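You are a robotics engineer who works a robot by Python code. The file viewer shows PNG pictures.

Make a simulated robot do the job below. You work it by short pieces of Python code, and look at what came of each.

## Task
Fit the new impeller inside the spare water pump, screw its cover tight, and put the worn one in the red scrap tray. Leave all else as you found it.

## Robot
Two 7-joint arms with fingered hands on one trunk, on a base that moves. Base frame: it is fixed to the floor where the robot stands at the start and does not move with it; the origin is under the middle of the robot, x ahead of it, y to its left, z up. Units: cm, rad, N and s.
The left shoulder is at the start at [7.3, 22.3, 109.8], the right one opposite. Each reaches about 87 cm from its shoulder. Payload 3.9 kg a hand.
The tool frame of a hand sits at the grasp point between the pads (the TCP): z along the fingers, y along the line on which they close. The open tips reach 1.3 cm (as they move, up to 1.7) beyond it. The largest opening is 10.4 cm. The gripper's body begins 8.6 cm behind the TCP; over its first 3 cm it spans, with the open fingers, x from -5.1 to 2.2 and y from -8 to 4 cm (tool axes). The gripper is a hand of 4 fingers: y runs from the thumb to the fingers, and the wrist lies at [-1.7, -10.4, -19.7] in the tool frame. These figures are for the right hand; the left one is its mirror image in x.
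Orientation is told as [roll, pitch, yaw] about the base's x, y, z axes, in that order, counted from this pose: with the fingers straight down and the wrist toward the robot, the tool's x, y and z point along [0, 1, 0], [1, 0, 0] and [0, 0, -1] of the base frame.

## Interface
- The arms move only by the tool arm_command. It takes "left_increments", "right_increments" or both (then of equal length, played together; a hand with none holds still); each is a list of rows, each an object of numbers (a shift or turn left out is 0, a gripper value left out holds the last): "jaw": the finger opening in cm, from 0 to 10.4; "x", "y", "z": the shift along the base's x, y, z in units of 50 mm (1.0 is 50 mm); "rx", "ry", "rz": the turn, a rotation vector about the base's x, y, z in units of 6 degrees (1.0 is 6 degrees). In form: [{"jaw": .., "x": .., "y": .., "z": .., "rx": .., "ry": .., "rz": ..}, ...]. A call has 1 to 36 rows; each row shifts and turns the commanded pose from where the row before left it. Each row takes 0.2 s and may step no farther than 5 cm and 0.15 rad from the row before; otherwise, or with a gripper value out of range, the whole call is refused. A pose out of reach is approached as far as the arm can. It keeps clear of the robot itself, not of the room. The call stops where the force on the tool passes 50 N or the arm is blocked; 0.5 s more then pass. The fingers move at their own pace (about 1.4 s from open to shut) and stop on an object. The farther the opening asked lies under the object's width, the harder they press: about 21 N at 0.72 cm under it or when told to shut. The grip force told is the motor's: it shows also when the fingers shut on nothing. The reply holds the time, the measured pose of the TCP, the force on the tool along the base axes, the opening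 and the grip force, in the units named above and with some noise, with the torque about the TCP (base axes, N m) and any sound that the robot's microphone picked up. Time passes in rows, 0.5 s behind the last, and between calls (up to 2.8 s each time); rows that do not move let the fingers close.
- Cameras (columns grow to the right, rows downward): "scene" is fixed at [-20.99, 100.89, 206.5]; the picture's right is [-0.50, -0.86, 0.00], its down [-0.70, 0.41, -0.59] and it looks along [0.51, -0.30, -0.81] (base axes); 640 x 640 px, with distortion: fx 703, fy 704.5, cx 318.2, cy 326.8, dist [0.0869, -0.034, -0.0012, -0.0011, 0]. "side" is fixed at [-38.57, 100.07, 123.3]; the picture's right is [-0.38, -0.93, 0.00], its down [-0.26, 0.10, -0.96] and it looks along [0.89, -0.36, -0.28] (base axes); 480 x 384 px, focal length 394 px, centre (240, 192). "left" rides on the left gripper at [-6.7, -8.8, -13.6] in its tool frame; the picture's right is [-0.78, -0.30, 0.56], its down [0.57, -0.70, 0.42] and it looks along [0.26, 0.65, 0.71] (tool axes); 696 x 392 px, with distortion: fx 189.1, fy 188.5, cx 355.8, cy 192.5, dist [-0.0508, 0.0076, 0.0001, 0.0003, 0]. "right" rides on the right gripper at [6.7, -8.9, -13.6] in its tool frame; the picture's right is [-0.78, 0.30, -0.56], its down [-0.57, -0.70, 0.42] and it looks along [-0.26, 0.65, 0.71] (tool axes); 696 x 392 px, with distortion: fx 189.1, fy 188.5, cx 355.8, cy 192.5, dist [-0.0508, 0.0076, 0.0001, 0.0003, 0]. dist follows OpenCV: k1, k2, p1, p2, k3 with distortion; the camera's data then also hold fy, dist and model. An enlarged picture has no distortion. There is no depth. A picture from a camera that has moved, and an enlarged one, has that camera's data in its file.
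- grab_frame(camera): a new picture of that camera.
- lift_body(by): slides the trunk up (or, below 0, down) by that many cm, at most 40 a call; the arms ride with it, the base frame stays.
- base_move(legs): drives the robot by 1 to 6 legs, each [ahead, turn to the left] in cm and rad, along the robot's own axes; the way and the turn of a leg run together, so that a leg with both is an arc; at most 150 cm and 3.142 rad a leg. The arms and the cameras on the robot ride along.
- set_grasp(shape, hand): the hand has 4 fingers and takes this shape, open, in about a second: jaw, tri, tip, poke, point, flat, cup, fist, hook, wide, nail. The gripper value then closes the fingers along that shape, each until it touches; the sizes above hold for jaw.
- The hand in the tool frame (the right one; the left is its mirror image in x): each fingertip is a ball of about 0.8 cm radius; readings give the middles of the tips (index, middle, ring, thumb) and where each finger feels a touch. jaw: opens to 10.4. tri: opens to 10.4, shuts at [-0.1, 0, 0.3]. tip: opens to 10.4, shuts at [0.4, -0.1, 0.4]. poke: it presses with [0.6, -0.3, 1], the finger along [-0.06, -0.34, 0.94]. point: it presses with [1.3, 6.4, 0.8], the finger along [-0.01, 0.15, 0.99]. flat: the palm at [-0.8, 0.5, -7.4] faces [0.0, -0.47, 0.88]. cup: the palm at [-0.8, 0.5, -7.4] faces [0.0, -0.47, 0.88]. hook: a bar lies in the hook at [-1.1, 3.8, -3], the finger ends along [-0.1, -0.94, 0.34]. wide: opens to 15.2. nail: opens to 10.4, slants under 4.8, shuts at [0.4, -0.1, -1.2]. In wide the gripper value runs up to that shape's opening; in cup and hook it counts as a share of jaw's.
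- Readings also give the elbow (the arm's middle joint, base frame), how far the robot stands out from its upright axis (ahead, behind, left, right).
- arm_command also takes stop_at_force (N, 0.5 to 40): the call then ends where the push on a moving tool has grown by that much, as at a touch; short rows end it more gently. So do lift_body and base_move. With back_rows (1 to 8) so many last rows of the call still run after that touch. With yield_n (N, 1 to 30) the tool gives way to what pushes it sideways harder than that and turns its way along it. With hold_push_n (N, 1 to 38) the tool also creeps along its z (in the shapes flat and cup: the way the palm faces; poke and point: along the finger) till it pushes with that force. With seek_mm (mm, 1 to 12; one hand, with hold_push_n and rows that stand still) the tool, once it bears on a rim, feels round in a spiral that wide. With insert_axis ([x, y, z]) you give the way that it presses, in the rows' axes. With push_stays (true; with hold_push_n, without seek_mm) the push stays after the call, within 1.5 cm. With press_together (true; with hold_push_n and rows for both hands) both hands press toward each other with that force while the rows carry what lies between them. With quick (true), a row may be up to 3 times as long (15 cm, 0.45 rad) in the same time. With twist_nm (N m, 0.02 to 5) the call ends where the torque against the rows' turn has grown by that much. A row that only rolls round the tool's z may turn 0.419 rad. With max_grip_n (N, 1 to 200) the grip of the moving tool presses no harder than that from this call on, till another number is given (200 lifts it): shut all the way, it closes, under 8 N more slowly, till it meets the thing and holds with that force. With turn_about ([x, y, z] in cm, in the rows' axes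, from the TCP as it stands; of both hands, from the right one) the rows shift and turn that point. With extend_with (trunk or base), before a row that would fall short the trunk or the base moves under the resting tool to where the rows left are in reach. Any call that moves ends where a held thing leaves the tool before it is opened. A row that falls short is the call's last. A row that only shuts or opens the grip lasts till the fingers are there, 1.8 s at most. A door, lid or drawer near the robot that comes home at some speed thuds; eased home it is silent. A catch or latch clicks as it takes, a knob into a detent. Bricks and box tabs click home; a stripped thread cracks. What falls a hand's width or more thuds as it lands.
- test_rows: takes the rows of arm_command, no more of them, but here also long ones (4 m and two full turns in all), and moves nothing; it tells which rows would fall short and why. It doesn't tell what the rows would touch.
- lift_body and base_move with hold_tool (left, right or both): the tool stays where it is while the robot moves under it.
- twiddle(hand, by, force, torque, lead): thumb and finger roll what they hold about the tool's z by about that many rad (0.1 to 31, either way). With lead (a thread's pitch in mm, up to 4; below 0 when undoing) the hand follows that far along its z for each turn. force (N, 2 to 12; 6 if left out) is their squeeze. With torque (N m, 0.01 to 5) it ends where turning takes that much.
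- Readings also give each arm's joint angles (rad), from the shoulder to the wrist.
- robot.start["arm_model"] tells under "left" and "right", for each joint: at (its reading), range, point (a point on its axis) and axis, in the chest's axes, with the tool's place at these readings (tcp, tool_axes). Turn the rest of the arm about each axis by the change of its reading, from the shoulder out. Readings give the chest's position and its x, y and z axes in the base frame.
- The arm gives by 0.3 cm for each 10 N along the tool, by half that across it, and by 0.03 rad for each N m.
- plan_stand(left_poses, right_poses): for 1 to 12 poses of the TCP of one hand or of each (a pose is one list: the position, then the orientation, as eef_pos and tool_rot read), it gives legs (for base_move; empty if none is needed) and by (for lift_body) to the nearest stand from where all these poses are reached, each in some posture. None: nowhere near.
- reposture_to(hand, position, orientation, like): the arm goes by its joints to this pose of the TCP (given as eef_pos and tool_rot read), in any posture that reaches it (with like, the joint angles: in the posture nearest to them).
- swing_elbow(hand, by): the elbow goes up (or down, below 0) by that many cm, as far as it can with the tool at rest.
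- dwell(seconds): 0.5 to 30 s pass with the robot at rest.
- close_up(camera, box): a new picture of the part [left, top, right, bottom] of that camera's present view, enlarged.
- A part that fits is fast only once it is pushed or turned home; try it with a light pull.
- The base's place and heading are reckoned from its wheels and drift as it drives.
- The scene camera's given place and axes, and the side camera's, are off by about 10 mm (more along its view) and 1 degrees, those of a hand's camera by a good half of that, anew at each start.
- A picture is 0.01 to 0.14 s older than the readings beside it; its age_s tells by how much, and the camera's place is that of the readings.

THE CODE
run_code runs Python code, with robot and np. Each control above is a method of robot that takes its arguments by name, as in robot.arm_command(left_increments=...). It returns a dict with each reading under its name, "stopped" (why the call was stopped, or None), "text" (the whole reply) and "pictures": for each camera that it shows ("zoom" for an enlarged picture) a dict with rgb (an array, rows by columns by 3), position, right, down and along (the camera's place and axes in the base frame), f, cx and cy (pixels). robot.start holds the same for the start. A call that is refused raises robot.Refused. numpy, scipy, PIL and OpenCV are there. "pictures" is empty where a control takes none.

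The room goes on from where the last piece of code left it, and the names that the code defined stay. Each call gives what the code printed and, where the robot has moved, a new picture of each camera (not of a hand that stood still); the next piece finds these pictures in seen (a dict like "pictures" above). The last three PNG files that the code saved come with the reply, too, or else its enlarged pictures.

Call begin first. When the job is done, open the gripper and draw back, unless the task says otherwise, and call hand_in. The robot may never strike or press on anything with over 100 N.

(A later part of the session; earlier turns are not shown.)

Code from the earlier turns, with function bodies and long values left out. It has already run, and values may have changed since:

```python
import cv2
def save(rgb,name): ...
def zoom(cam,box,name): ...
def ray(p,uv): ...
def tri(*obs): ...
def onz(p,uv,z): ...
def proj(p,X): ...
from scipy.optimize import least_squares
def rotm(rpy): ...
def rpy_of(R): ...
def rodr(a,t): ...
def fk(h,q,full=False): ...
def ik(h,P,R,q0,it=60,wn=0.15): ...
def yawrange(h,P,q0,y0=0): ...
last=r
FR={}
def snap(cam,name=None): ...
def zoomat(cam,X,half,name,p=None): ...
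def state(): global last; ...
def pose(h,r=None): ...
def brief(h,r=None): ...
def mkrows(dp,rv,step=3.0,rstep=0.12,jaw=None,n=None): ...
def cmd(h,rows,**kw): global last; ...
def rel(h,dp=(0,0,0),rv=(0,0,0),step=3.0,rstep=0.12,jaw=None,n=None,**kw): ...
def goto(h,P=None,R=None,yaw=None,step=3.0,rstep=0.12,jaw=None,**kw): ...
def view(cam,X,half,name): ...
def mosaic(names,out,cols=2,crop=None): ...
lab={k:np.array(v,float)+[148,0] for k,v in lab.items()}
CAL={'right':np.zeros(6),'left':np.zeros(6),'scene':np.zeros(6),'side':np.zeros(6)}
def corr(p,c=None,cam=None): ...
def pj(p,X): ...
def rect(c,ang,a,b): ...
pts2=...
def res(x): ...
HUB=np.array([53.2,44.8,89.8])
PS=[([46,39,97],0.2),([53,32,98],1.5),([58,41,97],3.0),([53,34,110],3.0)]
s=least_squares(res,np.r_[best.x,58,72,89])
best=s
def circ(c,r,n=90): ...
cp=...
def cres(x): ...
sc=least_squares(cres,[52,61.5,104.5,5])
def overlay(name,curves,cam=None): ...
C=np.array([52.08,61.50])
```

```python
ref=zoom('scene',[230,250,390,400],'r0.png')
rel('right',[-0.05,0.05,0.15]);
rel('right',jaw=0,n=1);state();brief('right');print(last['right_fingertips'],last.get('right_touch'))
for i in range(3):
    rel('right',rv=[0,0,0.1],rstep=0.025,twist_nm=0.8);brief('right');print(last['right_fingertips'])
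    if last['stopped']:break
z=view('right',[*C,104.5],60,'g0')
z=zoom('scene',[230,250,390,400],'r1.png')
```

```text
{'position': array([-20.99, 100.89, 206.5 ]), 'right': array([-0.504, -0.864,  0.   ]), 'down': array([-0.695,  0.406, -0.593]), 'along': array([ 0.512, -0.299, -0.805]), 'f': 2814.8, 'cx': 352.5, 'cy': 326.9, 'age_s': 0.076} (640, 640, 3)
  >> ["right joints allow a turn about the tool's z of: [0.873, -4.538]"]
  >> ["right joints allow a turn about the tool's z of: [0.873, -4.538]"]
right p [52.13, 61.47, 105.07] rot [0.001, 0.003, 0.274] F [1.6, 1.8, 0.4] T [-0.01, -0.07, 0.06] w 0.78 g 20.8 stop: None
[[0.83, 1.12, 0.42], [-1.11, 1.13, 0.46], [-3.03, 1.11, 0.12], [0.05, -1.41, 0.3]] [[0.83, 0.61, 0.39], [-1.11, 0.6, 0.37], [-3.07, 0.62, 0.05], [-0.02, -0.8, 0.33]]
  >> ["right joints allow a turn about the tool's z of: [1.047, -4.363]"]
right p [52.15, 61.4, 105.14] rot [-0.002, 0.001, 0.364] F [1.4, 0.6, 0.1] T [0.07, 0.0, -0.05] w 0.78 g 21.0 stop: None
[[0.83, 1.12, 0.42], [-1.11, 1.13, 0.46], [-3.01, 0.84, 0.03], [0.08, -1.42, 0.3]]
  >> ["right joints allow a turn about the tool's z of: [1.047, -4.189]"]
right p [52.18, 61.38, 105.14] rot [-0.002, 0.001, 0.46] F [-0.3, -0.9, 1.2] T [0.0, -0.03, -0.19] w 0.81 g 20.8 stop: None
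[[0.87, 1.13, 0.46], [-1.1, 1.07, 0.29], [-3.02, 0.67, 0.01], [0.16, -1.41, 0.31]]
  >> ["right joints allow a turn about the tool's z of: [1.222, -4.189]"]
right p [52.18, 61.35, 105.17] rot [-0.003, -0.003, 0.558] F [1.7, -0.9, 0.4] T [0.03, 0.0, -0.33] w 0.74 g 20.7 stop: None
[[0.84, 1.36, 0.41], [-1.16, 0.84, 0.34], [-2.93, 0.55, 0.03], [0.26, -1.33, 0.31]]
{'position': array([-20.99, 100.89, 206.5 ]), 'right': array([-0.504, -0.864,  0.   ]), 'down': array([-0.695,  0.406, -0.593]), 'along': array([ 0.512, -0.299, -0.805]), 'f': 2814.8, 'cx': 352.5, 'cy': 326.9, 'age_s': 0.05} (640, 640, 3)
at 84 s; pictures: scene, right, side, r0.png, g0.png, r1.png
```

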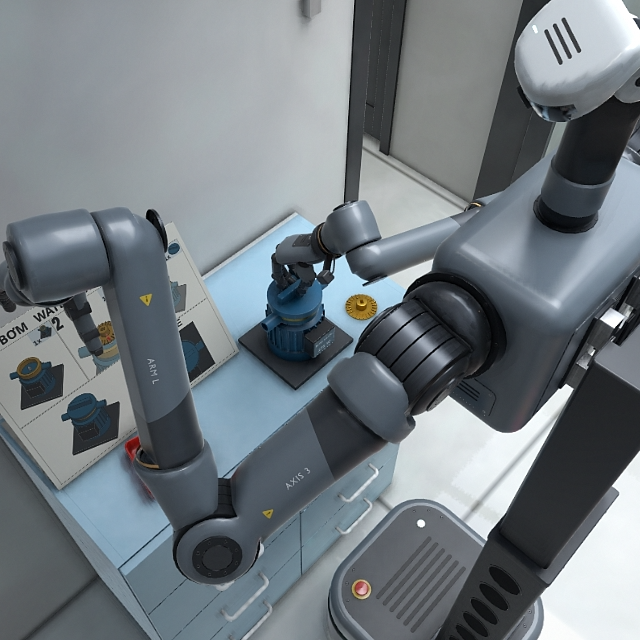

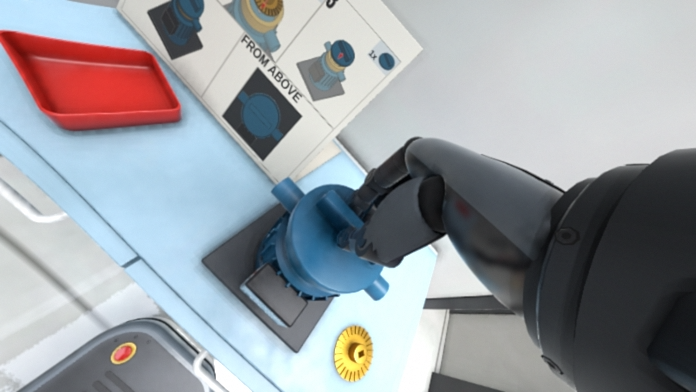

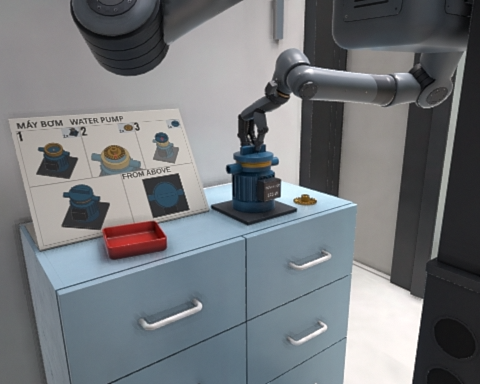

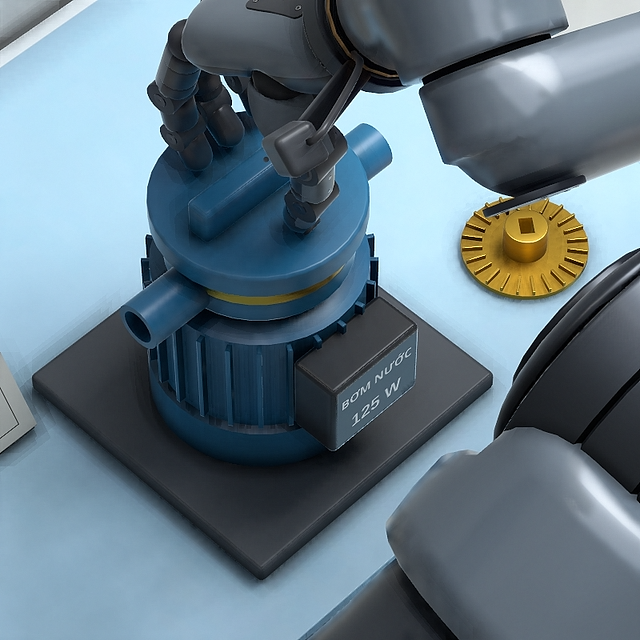

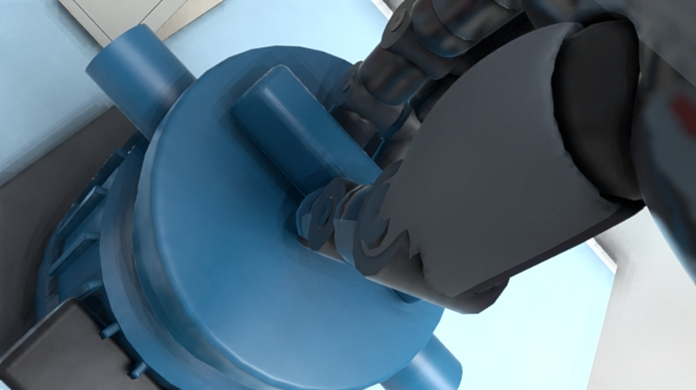

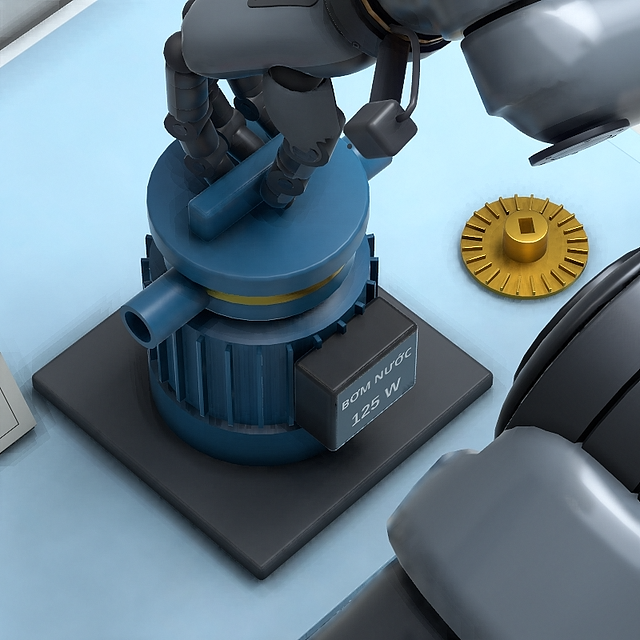

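```python
def cmd(h,rows,**kw):
    global last
    for i in range(0,len(rows),36):
        last=robot.arm_command(**{h+'_increments':rows[i:i+36]},**kw)
        extra=[l for l in last['text'].split('\n') if not l.startswith(('left_','right_','time_s','trunk travel','robot x','stands out','chest ','right joints allow','left joints allow'))]
        if extra: print('  >>',extra)
        if last['stopped']: break
    return last
for i in range(3):
    rel('right',rv=[0,0,0.08],rstep=0.025,twist_nm=0.5);brief('right');print(last['right_fingertips'])
    if last['stopped']:break
z=view('right',[*C,104.5],60,'g0')
z=zoom('scene',[230,250,390,400],'r1.png')
```

```text
right p [52.09, 61.41, 105.12] rot [0.0, 0.0, 0.635] F [-0.2, -1.1, 0.3] T [0.02, -0.08, -0.49] w 0.78 g 20.8 stop: None
[[0.79, 1.38, 0.5], [-1.16, 0.84, 0.34], [-3.01, 0.22, -0.14], [0.26, -1.33, 0.31]]
right p [52.08, 61.43, 105.12] rot [0.0, 0.001, 0.713] F [-0.8, 0.8, 1.1] T [0.01, -0.08, -0.62] w 0.78 g 21.1 stop: None
[[0.79, 1.55, 0.56], [-1.14, 0.81, 0.29], [-3.01, 0.22, -0.14], [0.26, -1.33, 0.31]]
right p [52.19, 61.49, 105.19] rot [0.0, 0.001, 0.787] F [0.8, -0.5, 1.4] T [-0.01, -0.06, -0.65] w 0.72 g 21.4 stop: None
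[[0.79, 1.55, 0.56], [-1.1, 0.9, 0.29], [-3.04, 0.36, -0.14], [0.21, -1.31, 0.32]]
{'position': array([-20.99, 100.89, 206.5 ]), 'right': array([-0.504, -0.864,  0.   ]), 'down': array([-0.695,  0.406, -0.593]), 'along': array([ 0.512, -0.299, -0.805]), 'f': 2814.8, 'cx': 352.5, 'cy': 326.9, 'age_s': 0.036} (640, 640, 3)
at 87 s; pictures: scene, right, side, g0.png, r1.png
```

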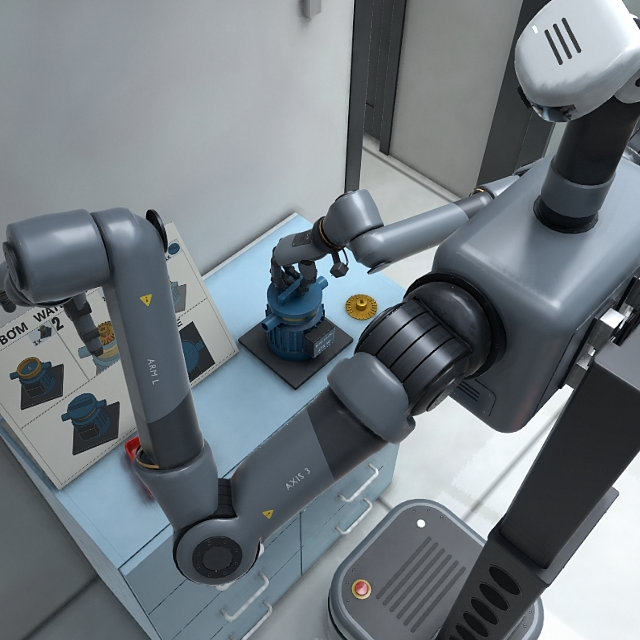

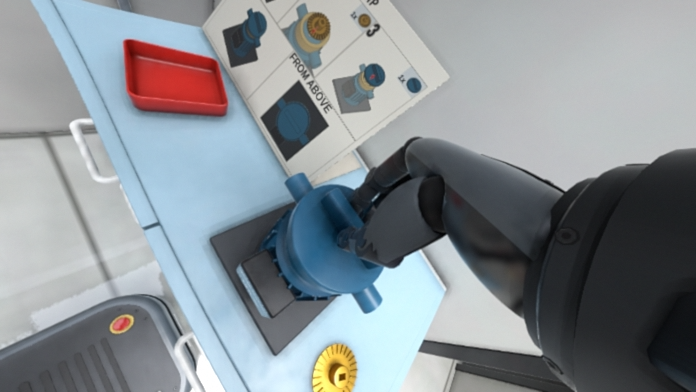

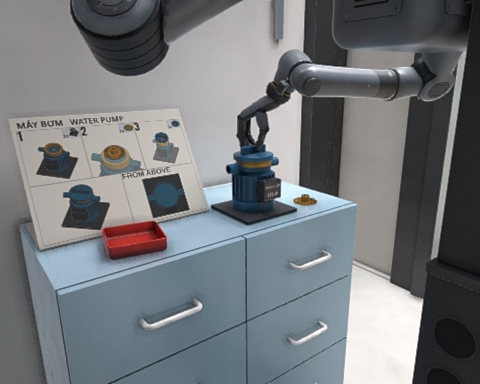

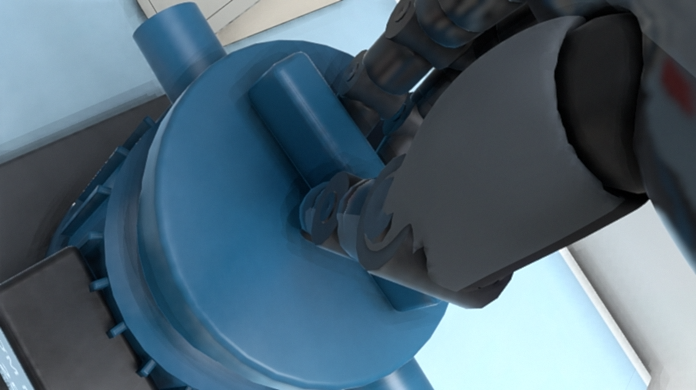

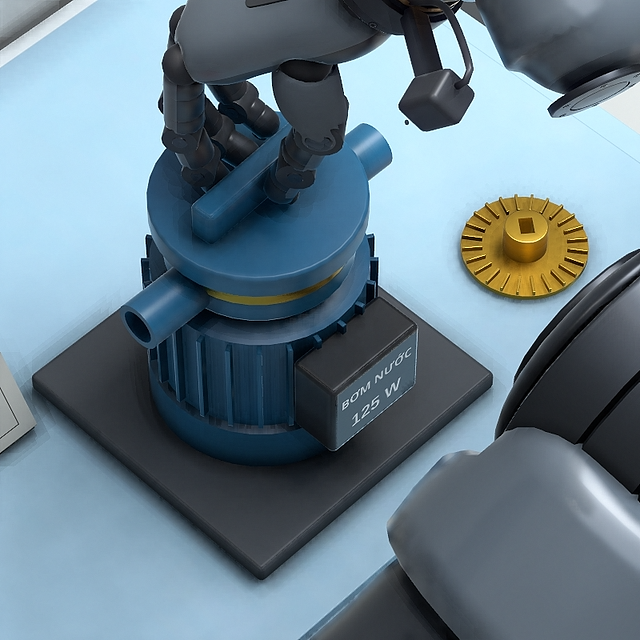

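```python
for i in range(4):
    rel('right',rv=[0,0,0.15],rstep=0.03,twist_nm=0.5);brief('right');print(last['right_fingertips'])
    if last['stopped']:break
z=view('right',[*C,104.5],60,'g0')
z=zoom('scene',[230,250,390,400],'r1.png')
```

```text
right p [51.91, 61.7, 105.22] rot [-0.004, -0.001, 0.957] F [-3.2, 4.2, 0.0] T [-0.05, -0.04, -0.05] w 0.79 g 21.0 stop: None
[[0.83, 0.99, 0.28], [-1.12, 1.06, 0.32], [-3.02, 0.89, 0.11], [-0.57, -1.48, 0.18]]
right p [51.96, 61.66, 105.13] rot [-0.001, 0.001, 1.111] F [-2.3, 3.0, 0.4] T [-0.01, 0.01, 0.01] w 0.74 g 20.6 stop: None
[[0.83, 1.1, 0.45], [-1.12, 0.98, 0.45], [-3.01, 0.74, 0.07], [-0.39, -1.36, 0.34]]
right p [51.98, 61.56, 105.13] rot [0.004, 0.0, 1.257] F [-1.4, 2.8, -0.6] T [0.01, 0.01, -0.08] w 0.8 g 20.9 stop: None
[[0.8, 1.11, 0.37], [-1.06, 1.01, 0.34], [-2.94, 0.47, -0.17], [0.06, -1.41, 0.24]]
right p [51.99, 61.55, 105.13] rot [0.002, 0.004, 1.407] F [-2.3, 0.8, 0.1] T [0.02, 0.02, -0.08] w 0.79 g 21.0 stop: None
[[0.75, 1.29, 0.38], [-1.06, 1.01, 0.34], [-2.99, 0.37, -0.15], [0.06, -1.41, 0.24]]
{'position': array([-20.99, 100.89, 206.5 ]), 'right': array([-0.504, -0.864,  0.   ]), 'down': array([-0.695,  0.406, -0.593]), 'along': array([ 0.512, -0.299, -0.805]), 'f': 2814.8, 'cx': 352.5, 'cy': 326.9, 'age_s': 0.089} (640, 640, 3)
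at 92 s; pictures: scene, right, side, g0.png, r1.png
```

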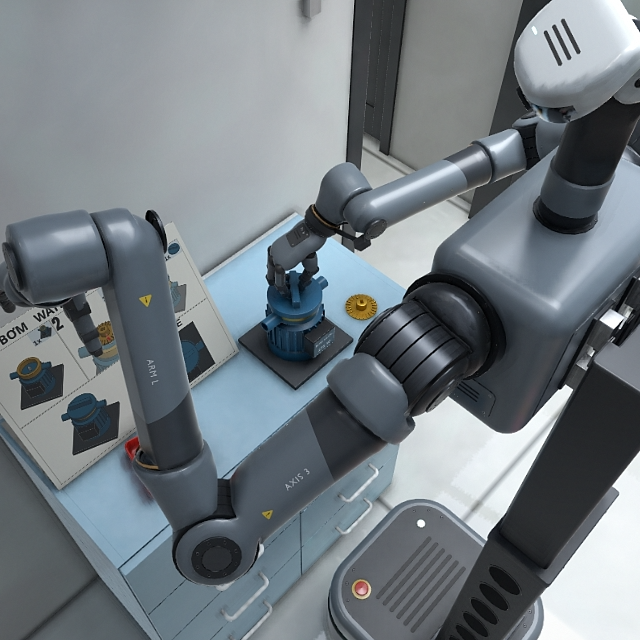

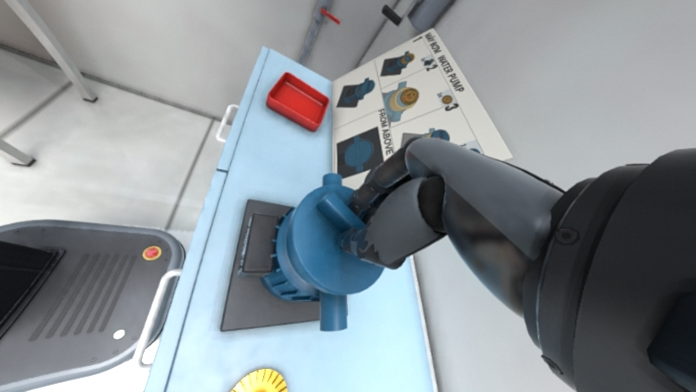

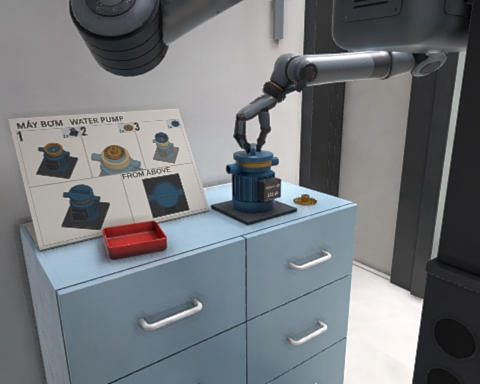

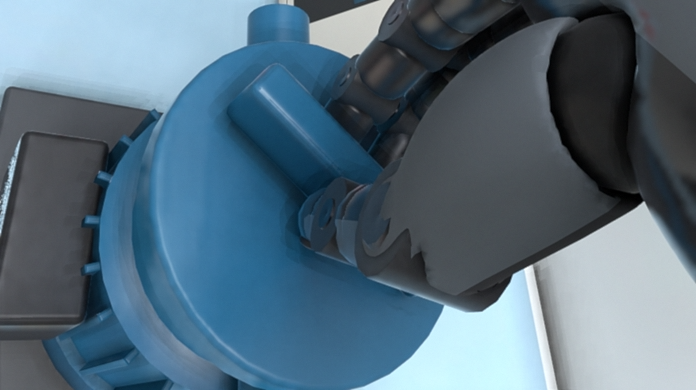

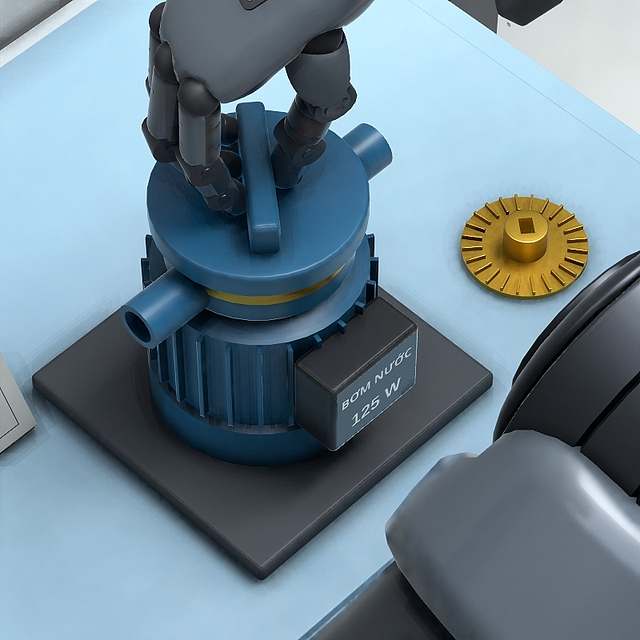

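```python
def yaw_of(h): return last[h+'_tool_rot'][2]
for i in range(5):
    rel('right',[0,0,0.02],rv=[0,0,0.45],rstep=0.075,twist_nm=0.5);brief('right')
    if last['stopped']:break
print(last['right_fingertips'],last["right joints allow a turn about the tool's z of"])
z=view('side',[51.7,61.5,107],35,'g1')
z=zoom('scene',[230,250,390,400],'r1.png')
```

```text
right p [51.94, 61.51, 105.15] rot [0.001, 0.0, 1.856] F [-2.7, 1.6, -0.3] T [0.02, -0.03, -0.12] w 0.8 g 21.2 stop: None
right p [51.98, 61.44, 105.1] rot [-0.002, -0.003, 2.314] F [-2.8, -1.9, 1.1] T [-0.04, 0.03, -0.1] w 0.72 g 20.6 stop: None
right p [51.83, 61.46, 105.15] rot [-0.004, 0.002, 2.761] F [-2.6, -1.5, 1.3] T [0.0, 0.02, -0.09] w 0.66 g 20.6 stop: None
right p [51.85, 61.41, 105.16] rot [-0.001, -0.004, -3.074] F [-5.0, -2.4, 2.1] T [0.03, 0.01, -0.1] w 0.64 g 20.4 stop: None
right p [51.93, 61.28, 105.28] rot [-0.008, -0.004, -2.627] F [-2.3, -4.7, 2.3] T [-0.01, -0.01, -0.11] w 0.67 g 21.6 stop: None
[[0.75, 1.29, 0.38], [-1.17, 1.02, 0.39], [-2.96, 0.54, -0.08], [-0.04, -1.35, 0.28]] [4.189, -1.047]
{'position': array([-20.99, 100.89, 206.5 ]), 'right': array([-0.504, -0.864,  0.   ]), 'down': array([-0.695,  0.406, -0.593]), 'along': array([ 0.512, -0.299, -0.805]), 'f': 2814.8, 'cx': 352.5, 'cy': 326.9, 'age_s': 0.078} (640, 640, 3)
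at 100 s; pictures: scene, right, side, g1.png, r1.png
```

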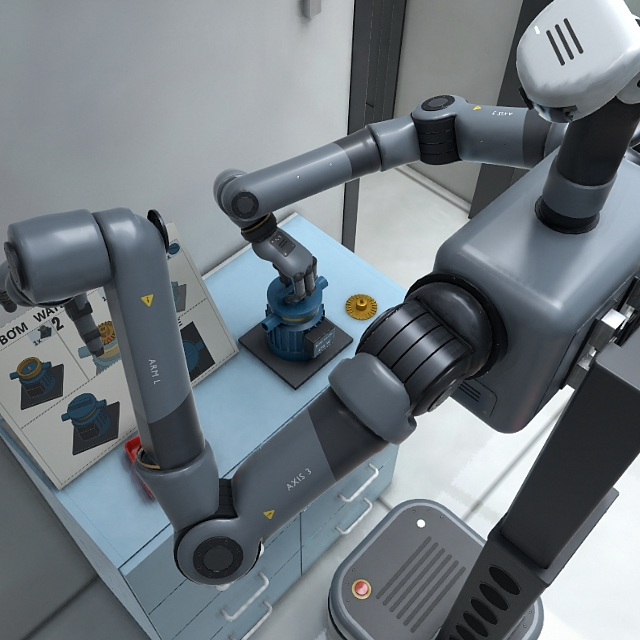

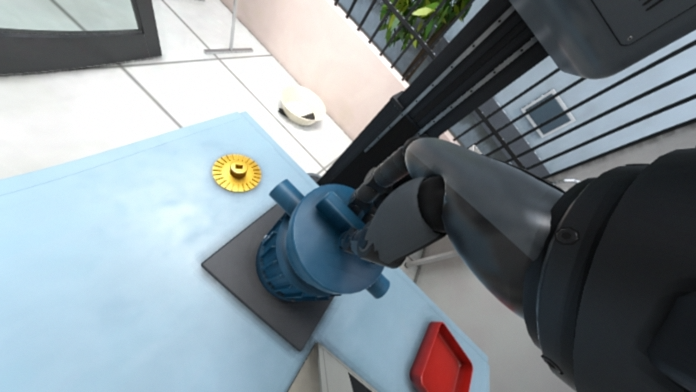

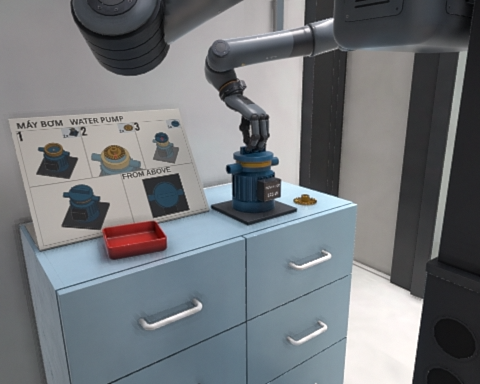

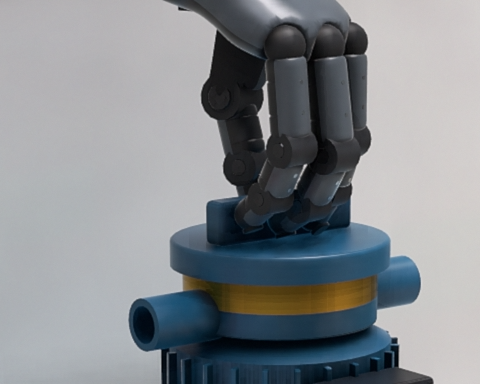

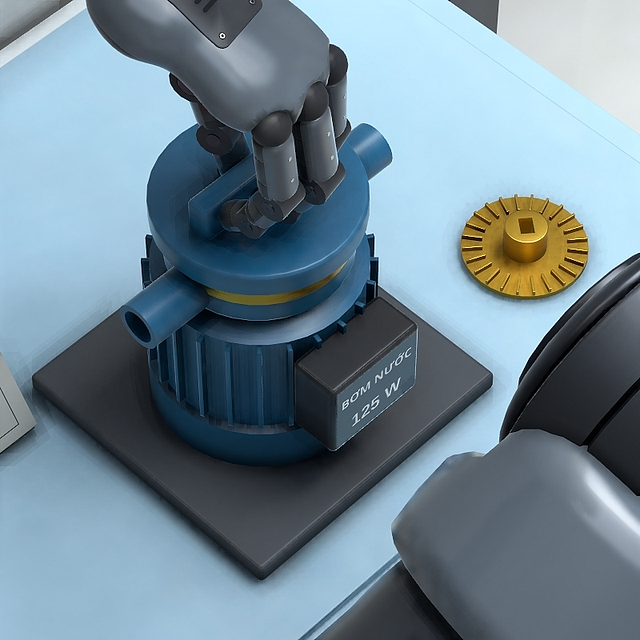

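```python
def turn_to(h,yaw,cur,P=None,rstep=0.14):
    # explicit unwrapped turn about vertical
    p,_=pose(h);dp=np.zeros(3) if P is None else np.array(P)-p
    return rel(h,dp,[0,0,yaw-cur],rstep=rstep)
rel('right',jaw=4.5,n=1);rel('right',[0,0,3.5]);brief('right')
turn_to('right',0.27,yaw_of('right')%(2*np.pi),[*C,108.7]);brief('right')
goto('right',[*C,106.5],yaw=0.27);brief('right')
goto('right',[*C,105.25],yaw=0.27,step=0.3,stop_at_force=4);brief('right')
rel('right',jaw=0,n=1);state();brief('right');print(last['right_fingertips'])
for i in range(4):
    rel('right',[0,0,0.04],rv=[0,0,0.45],rstep=0.075,twist_nm=0.5);brief('right')
    if last['stopped']:break
z=view('side',[51.7,61.5,107],35,'g1')
```

```text
right p [52.04, 61.43, 108.65] rot [0.002, 0.003, -2.623] F [-0.9, 0.7, 0.6] T [-0.01, -0.04, 0.0] w 4.26 g 0.1 stop: None
right p [51.99, 61.41, 108.53] rot [0.001, 0.001, 0.269] F [0.0, 0.0, 0.3] T [0.03, -0.02, -0.02] w 4.26 g 0.1 stop: None
right p [52.11, 61.46, 106.5] rot [0.0, 0.002, 0.273] F [-0.4, 0.4, -1.1] T [0.02, -0.04, 0.01] w 4.26 g 0.0 stop: None
right p [52.13, 61.7, 105.35] rot [0.0, 0.002, 0.273] F [0.2, -0.1, 0.0] T [0.01, 0.0, -0.01] w 4.26 g 0.1 stop: None
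right p [52.08, 61.72, 105.34] rot [0.001, 0.002, 0.277] F [-0.6, 1.1, 0.6] T [0.04, 0.0, 0.1] w 0.6 g 21.5 stop: None
[[0.81, 1.06, 0.48], [-1.05, 1.08, 0.4], [-2.97, 1.17, -0.03], [-0.03, -1.36, 0.29]]
right p [51.99, 61.6, 105.34] rot [-0.002, 0.0, 0.718] F [-2.7, 0.1, 0.4] T [0.02, -0.02, -0.05] w 0.58 g 21.1 stop: None
right p [52.0, 61.56, 105.49] rot [0.001, 0.001, 1.168] F [-3.2, -0.2, -1.2] T [0.01, 0.02, -0.1] w 0.54 g 21.2 stop: None
right p [51.77, 61.45, 105.38] rot [0.001, -0.004, 1.618] F [-5.3, -1.1, -4.0] T [0.01, 0.01, -0.04] w 0.66 g 21.3 stop: None
right p [51.83, 61.24, 105.37] rot [0.0, 0.0, 2.071] F [-4.4, -4.6, -2.3] T [0.03, 0.03, -0.06] w 0.66 g 21.0 stop: None
at 119 s; pictures: scene, right, side, g1.png
```

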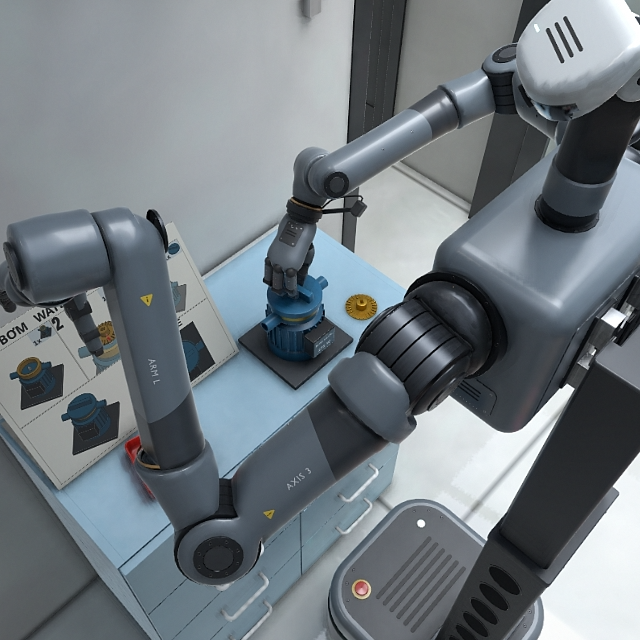

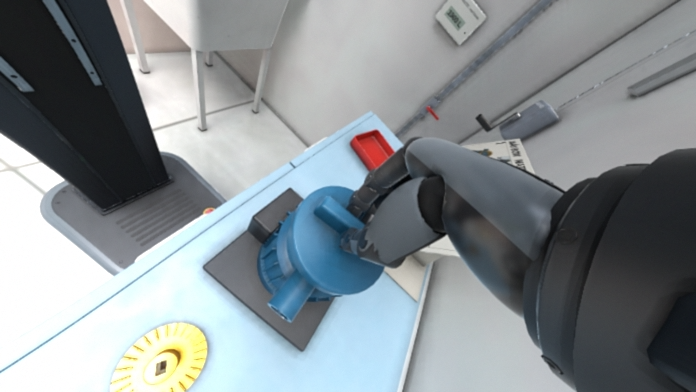

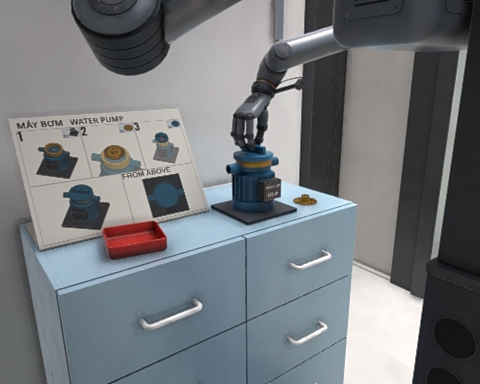

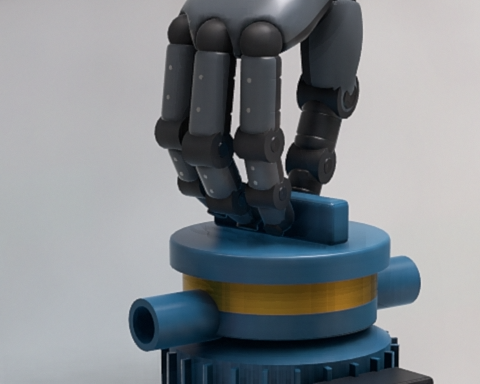

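```python
rel('right',[-0.15,-0.15,0]);brief('right')
for i in range(3):
    rel('right',[0,0,0.02],rv=[0,0,0.45],rstep=0.075,twist_nm=0.5);brief('right')
    if last['stopped']:break
rel('right',[0,0,0.3],step=0.05,stop_at_force=4);brief('right')
print(last['right_fingertips'])
z=view('side',[51.7,61.5,107],35,'g1')
```

```text
right p [51.82, 61.22, 105.38] rot [-0.001, 0.0, 2.071] F [-4.5, -2.1, -4.2] T [0.02, 0.02, -0.04] w 0.66 g 20.4 stop: None
right p [51.82, 61.19, 105.45] rot [-0.002, -0.004, 2.519] F [-3.6, -2.7, -2.6] T [0.01, 0.03, -0.05] w 0.67 g 21.1 stop: None
right p [51.9, 61.04, 105.4] rot [0.002, -0.005, 2.967] F [-2.6, -3.8, -2.1] T [0.03, 0.02, -0.06] w 0.63 g 20.7 stop: None
right p [52.04, 61.08, 105.56] rot [-0.004, -0.001, -2.865] F [-0.6, -4.8, -2.0] T [-0.03, 0.03, -0.09] w 0.59 g 21.1 stop: None
  >> ["stopped in row 6 (right hand): the force on the tool changed by as much as was asked; the commanded pose now lies on the row's line, as far along as the tool got"]
right p [52.04, 61.07, 105.56] rot [-0.004, -0.002, -2.867] F [-0.6, -3.6, -0.4] T [-0.02, 0.02, -0.08] w 0.58 g 21.0 stop: stopped in row 6 (right hand): the force on the tool changed by as much as was asked; the commanded pose now lies on the row's line, as far along as the tool got
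[[0.87, 1.12, 0.36], [-1.1, 1.16, 0.34], [-3.05, 0.97, 0.07], [-0.01, -1.28, 0.29]]
at 126 s; pictures: scene, right, side, g1.png
```

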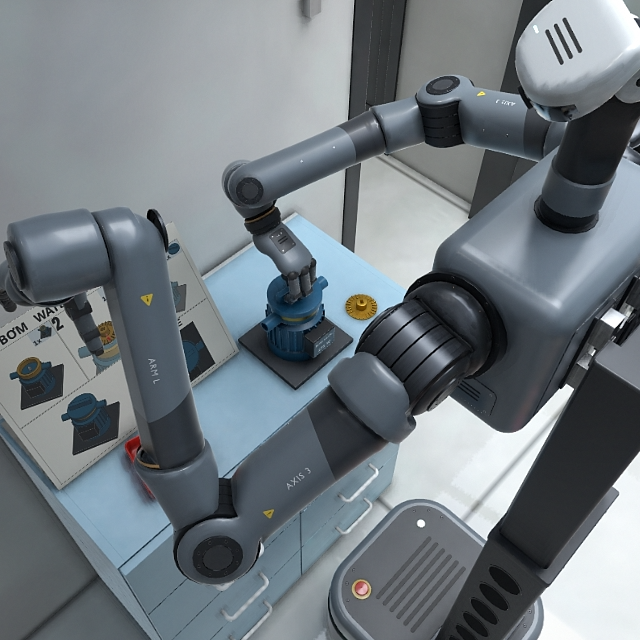

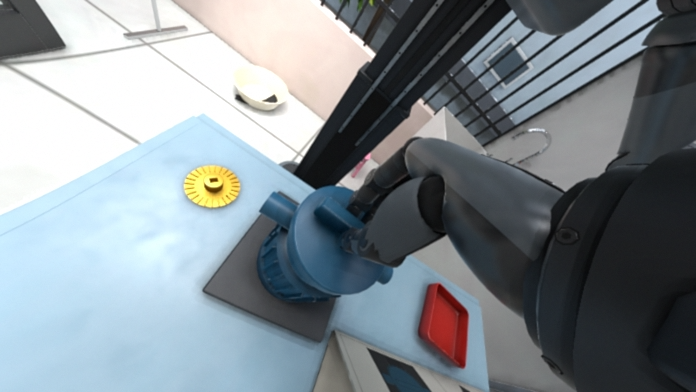

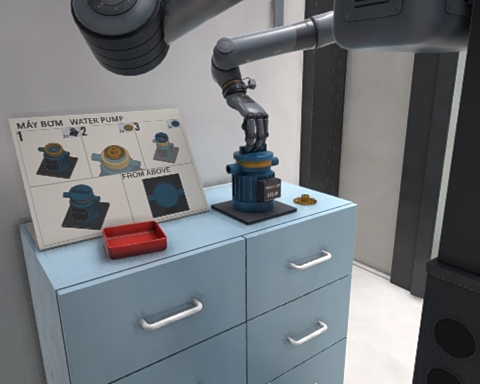

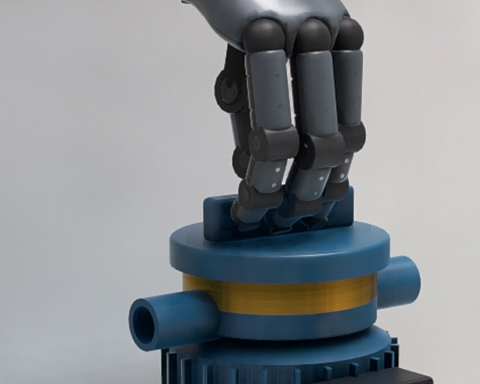

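```python
rel('right',[0,-0.1,0.12]);brief('right')
for i in range(4):
    rel('right',[0,0,0.02],rv=[0,0,0.2],rstep=0.05,twist_nm=0.5);brief('right')
    if last['stopped']:break
rel('right',[0,0,0.3],step=0.05,stop_at_force=4);brief('right')
print(last['right_fingertips'],last["right joints allow a turn about the tool's z of"])
z=view('side',[51.7,61.5,107],35,'g1')
```

```text
right p [52.05, 61.07, 105.58] rot [-0.005, -0.007, -2.865] F [-1.4, -3.6, -4.1] T [0.02, 0.02, -0.05] w 0.58 g 21.4 stop: None
right p [52.05, 61.07, 105.59] rot [-0.003, -0.005, -2.663] F [-1.5, -2.9, -3.4] T [-0.02, -0.02, -0.05] w 0.6 g 21.3 stop: None
right p [52.09, 61.08, 105.59] rot [-0.002, -0.004, -2.469] F [0.0, -3.9, -3.7] T [-0.02, 0.0, -0.07] w 0.6 g 21.6 stop: None
right p [52.14, 61.17, 105.51] rot [-0.001, -0.006, -2.27] F [1.2, -4.3, -4.1] T [-0.01, 0.01, -0.06] w 0.6 g 21.5 stop: None
right p [52.19, 61.18, 105.53] rot [-0.007, 0.0, -2.065] F [1.4, -3.2, -5.1] T [-0.02, 0.01, -0.09] w 0.59 g 20.9 stop: None
  >> ["stopped in row 6 (right hand): the force on the tool changed by as much as was asked; the commanded pose now lies on the row's line, as far along as the tool got"]
right p [52.13, 61.12, 105.55] rot [-0.008, -0.002, -2.07] F [1.1, -3.2, -0.7] T [0.0, 0.0, -0.04] w 0.58 g 21.1 stop: stopped in row 6 (right hand): the force on the tool changed by as much as was asked; the commanded pose now lies on the row's line, as far along as the tool got
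[[0.87, 1.12, 0.36], [-1.09, 0.97, 0.38], [-2.89, 0.94, 0.12], [0.03, -1.44, 0.32]] [4.712, -0.524]
at 133 s; pictures: scene, right, side, g1.png
```

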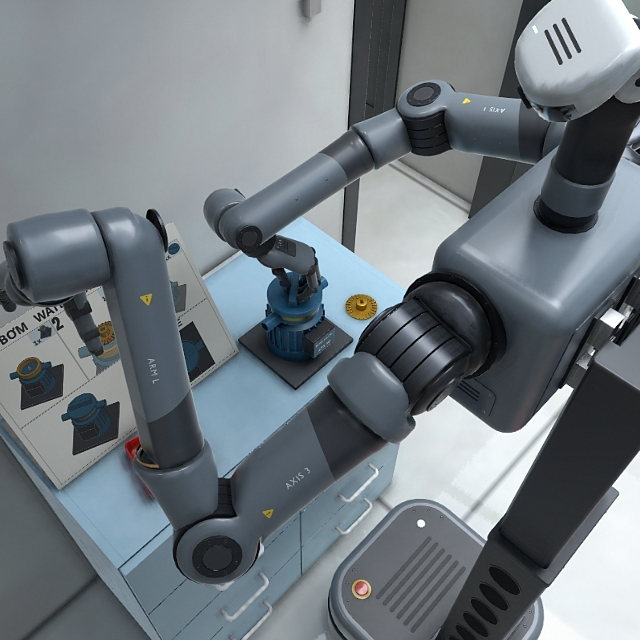

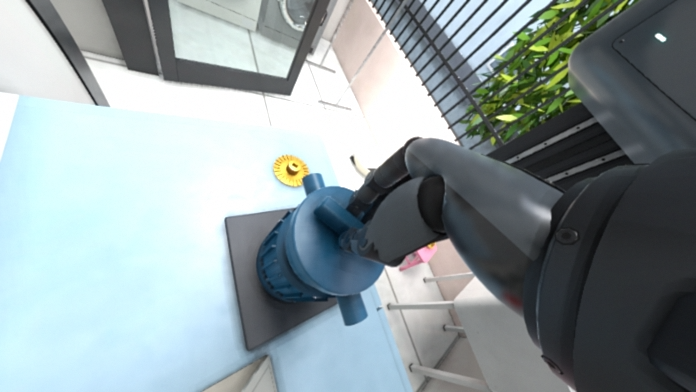

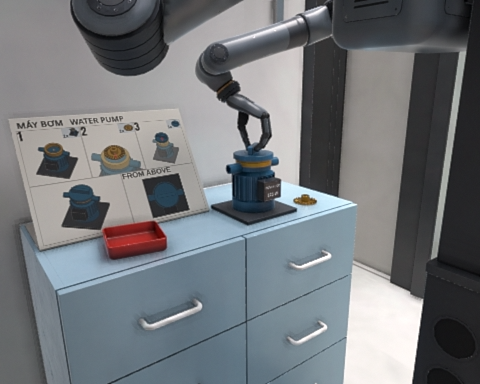

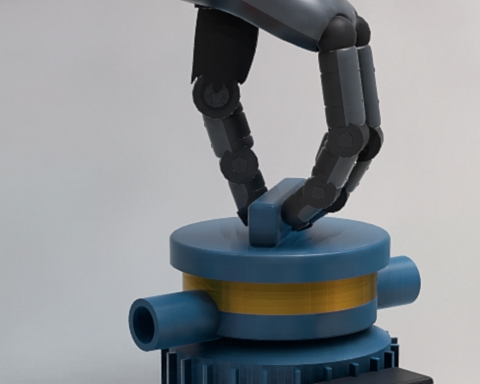

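```python
C=np.array([52.08,61.42])
def rib_angle(name,zt,a0,cen=None):
    # search for the rib's direction from its two long top edges
    p=corr(FR[name]);g=cv2.GaussianBlur(np.array(p['rgb']).astype(np.float32).mean(2),(0,0),1.2)
    return p
rel('right',jaw=4.5,n=1);rel('right',[0,0,3.2]);brief('right')
turn_to('right',0.97,yaw_of('right')%(2*np.pi),[*C,108.7]);brief('right')
z=view('right',[*C,104.5],55,'g0')
save(FR[overlay('g0',[circ([*C,103.8],5.3),rect(np.array([*C,105.6]),0.97+np.pi/2,8.0,1.4)])]['rgb'],'g0.png')
```

```text
right p [51.98, 61.35, 108.8] rot [-0.005, 0.0, -2.063] F [0.3, -0.3, -0.5] T [0.02, -0.02, 0.02] w 4.39 g 0.0 stop: None
right p [51.97, 61.35, 108.84] rot [0.002, -0.002, 0.97] F [-0.9, 0.2, 0.6] T [0.0, 0.01, 0.04] w 4.39 g 0.1 stop: None
at 141 s; pictures: scene, right, side, g0.png
```

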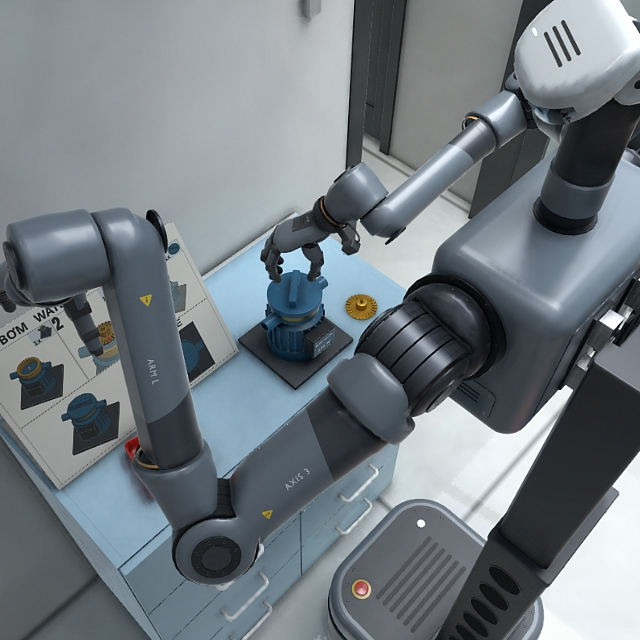

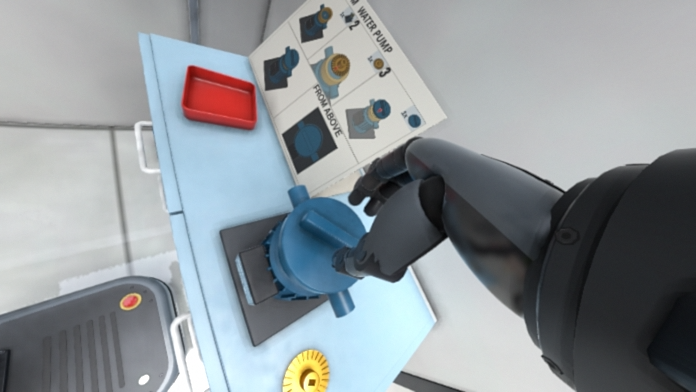

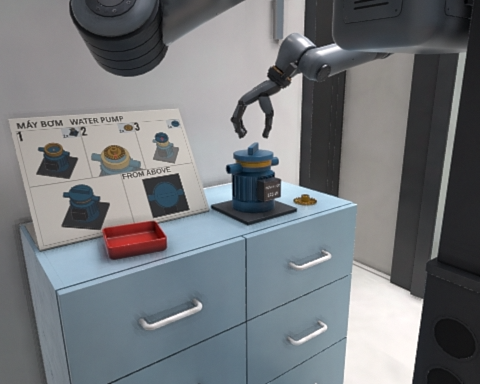

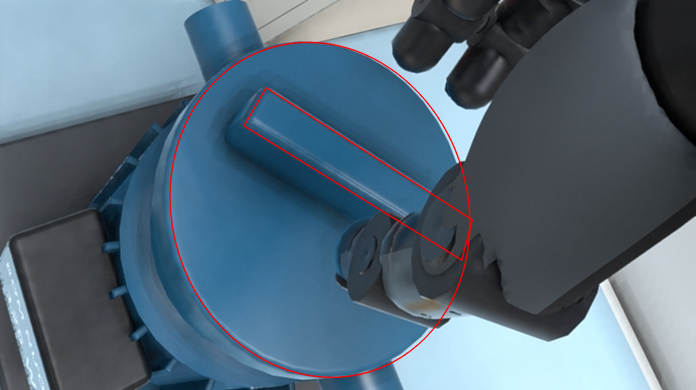

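```python
goto('right',[*C,106.5],yaw=0.97)
goto('right',[*C,105.35],yaw=0.97,step=0.3,stop_at_force=4);brief('right')
rel('right',jaw=0,n=1);state();brief('right');print(last['right_fingertips'])
rel('right',[0,0,0.2]);state();brief('right')
for i in range(7):
    rel('right',[0,0,0.03],rv=[0,0,0.35],rstep=0.07,twist_nm=0.5);state();brief('right')
    if last['stopped'] or last['right_eef_pos'][2]>105.75:break
rel('right',[0,0,0.6],step=0.05,stop_at_force=4);brief('right')
z=view('side',[51.7,61.5,107],35,'g1')
```

```text
right p [52.15, 61.47, 105.43] rot [0.001, 0.0, 0.973] F [0.5, 0.8, -0.4] T [0.01, -0.02, -0.02] w 4.43 g 0.1 stop: None
right p [52.14, 61.46, 105.41] rot [0.001, 0.0, 0.973] F [-0.1, -0.7, 0.1] T [-0.01, 0.05, 0.03] w 0.93 g 21.0 stop: None
[[0.86, 1.07, 0.4], [-1.04, 1.17, 0.38], [-2.99, 1.24, -0.03], [-0.01, -1.29, 0.2]]
right p [52.13, 61.46, 105.44] rot [-0.002, 0.003, 0.968] F [-1.1, 0.3, -4.8] T [0.0, 0.02, 0.09] w 0.88 g 21.2 stop: None
right p [52.09, 61.47, 105.54] rot [-0.005, 0.001, 1.316] F [-2.4, -0.4, -4.7] T [0.02, -0.01, -0.06] w 0.81 g 20.6 stop: None
right p [52.07, 61.48, 105.57] rot [0.0, -0.006, 1.661] F [-2.4, -0.8, -4.8] T [0.04, 0.01, -0.05] w 0.79 g 21.3 stop: None
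right p [52.1, 61.37, 105.64] rot [-0.001, 0.001, 2.014] F [-4.0, -0.8, -6.3] T [0.02, 0.1, -0.1] w 0.73 g 21.1 stop: None
right p [52.07, 61.36, 105.66] rot [0.002, 0.0, 2.364] F [-1.9, -0.7, -7.8] T [0.01, 0.07, -0.06] w 0.73 g 21.1 stop: None
right p [52.05, 61.27, 105.67] rot [0.003, 0.0, 2.714] F [-3.8, -3.6, -7.1] T [0.02, 0.05, -0.06] w 0.72 g 21.2 stop: None
right p [52.06, 61.26, 105.69] rot [0.001, -0.005, 3.063] F [-4.8, -2.8, -9.3] T [-0.01, 0.03, -0.06] w 0.73 g 20.7 stop: None
right p [52.16, 61.44, 105.75] rot [0.002, -0.004, -2.871] F [-3.3, -4.1, -9.6] T [-0.04, 0.06, -0.1] w 0.75 g 21.2 stop: None
  >> ["stopped in row 6 (right hand): the force on the tool changed by as much as was asked; the commanded pose now lies on the row's line, as far along as the tool got"]
right p [52.14, 61.43, 105.7] rot [-0.001, -0.004, -2.873] F [-2.7, -3.6, -2.4] T [0.04, 0.02, -0.05] w 0.75 g 21.1 stop: stopped in row 6 (right hand): the force on the tool changed by as much as was asked; the commanded pose now lies on the row's line, as far along as the tool got
at 160 s; pictures: scene, right, side, g1.png
```

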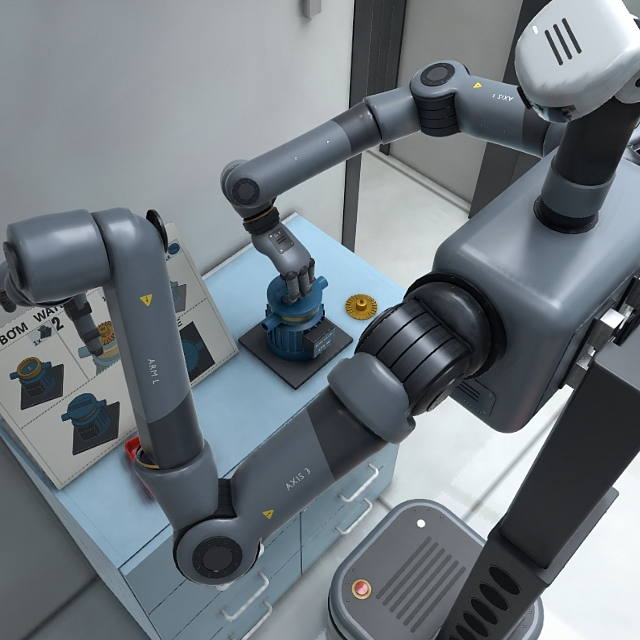

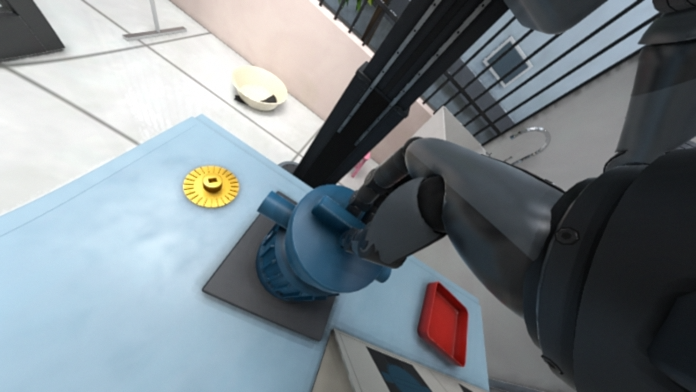

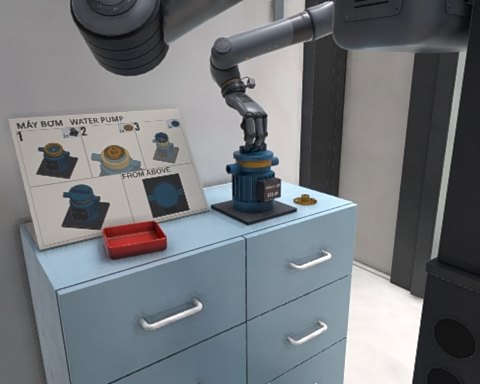

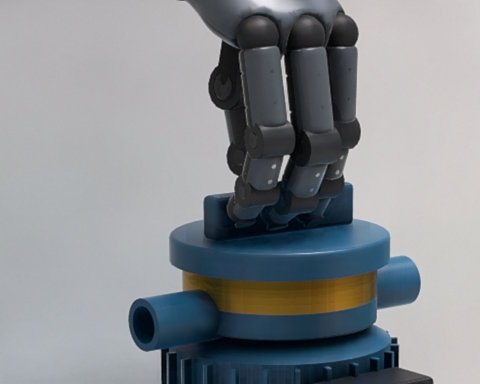

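```python
rel('right',[0,0,0.12]);state();brief('right')
for i in range(2):
    rel('right',[0,0,0.012],rv=[0,0,0.4],rstep=0.07,twist_nm=0.5);state();brief('right')
    if last['stopped']:break
rel('right',[0,0,0.6],step=0.05,stop_at_force=4);brief('right')
z=view('side',[51.7,61.5,107],35,'g1')
```

```text
right p [52.14, 61.45, 105.73] rot [-0.004, 0.0, -2.866] F [-2.8, -3.9, -5.5] T [-0.01, 0.03, -0.08] w 0.7 g 21.0 stop: None
right p [52.17, 61.45, 105.76] rot [-0.009, -0.004, -2.47] F [-3.5, -3.0, -5.4] T [-0.04, 0.04, -0.07] w 0.69 g 20.5 stop: None
right p [52.17, 61.44, 105.78] rot [-0.008, -0.002, -2.074] F [-3.0, -4.0, -5.7] T [-0.05, 0.0, -0.08] w 0.69 g 20.8 stop: None
  >> ["stopped in row 6 (right hand): the force on the tool changed by as much as was asked; the commanded pose now lies on the row's line, as far along as the tool got"]
right p [52.17, 61.42, 105.74] rot [-0.01, -0.003, -2.075] F [-2.2, -2.9, -1.7] T [-0.01, 0.05, -0.08] w 0.73 g 20.7 stop: stopped in row 6 (right hand): the force on the tool changed by as much as was asked; the commanded pose now lies on the row's line, as far along as the tool got
at 167 s; pictures: scene, right, side, g1.png
```

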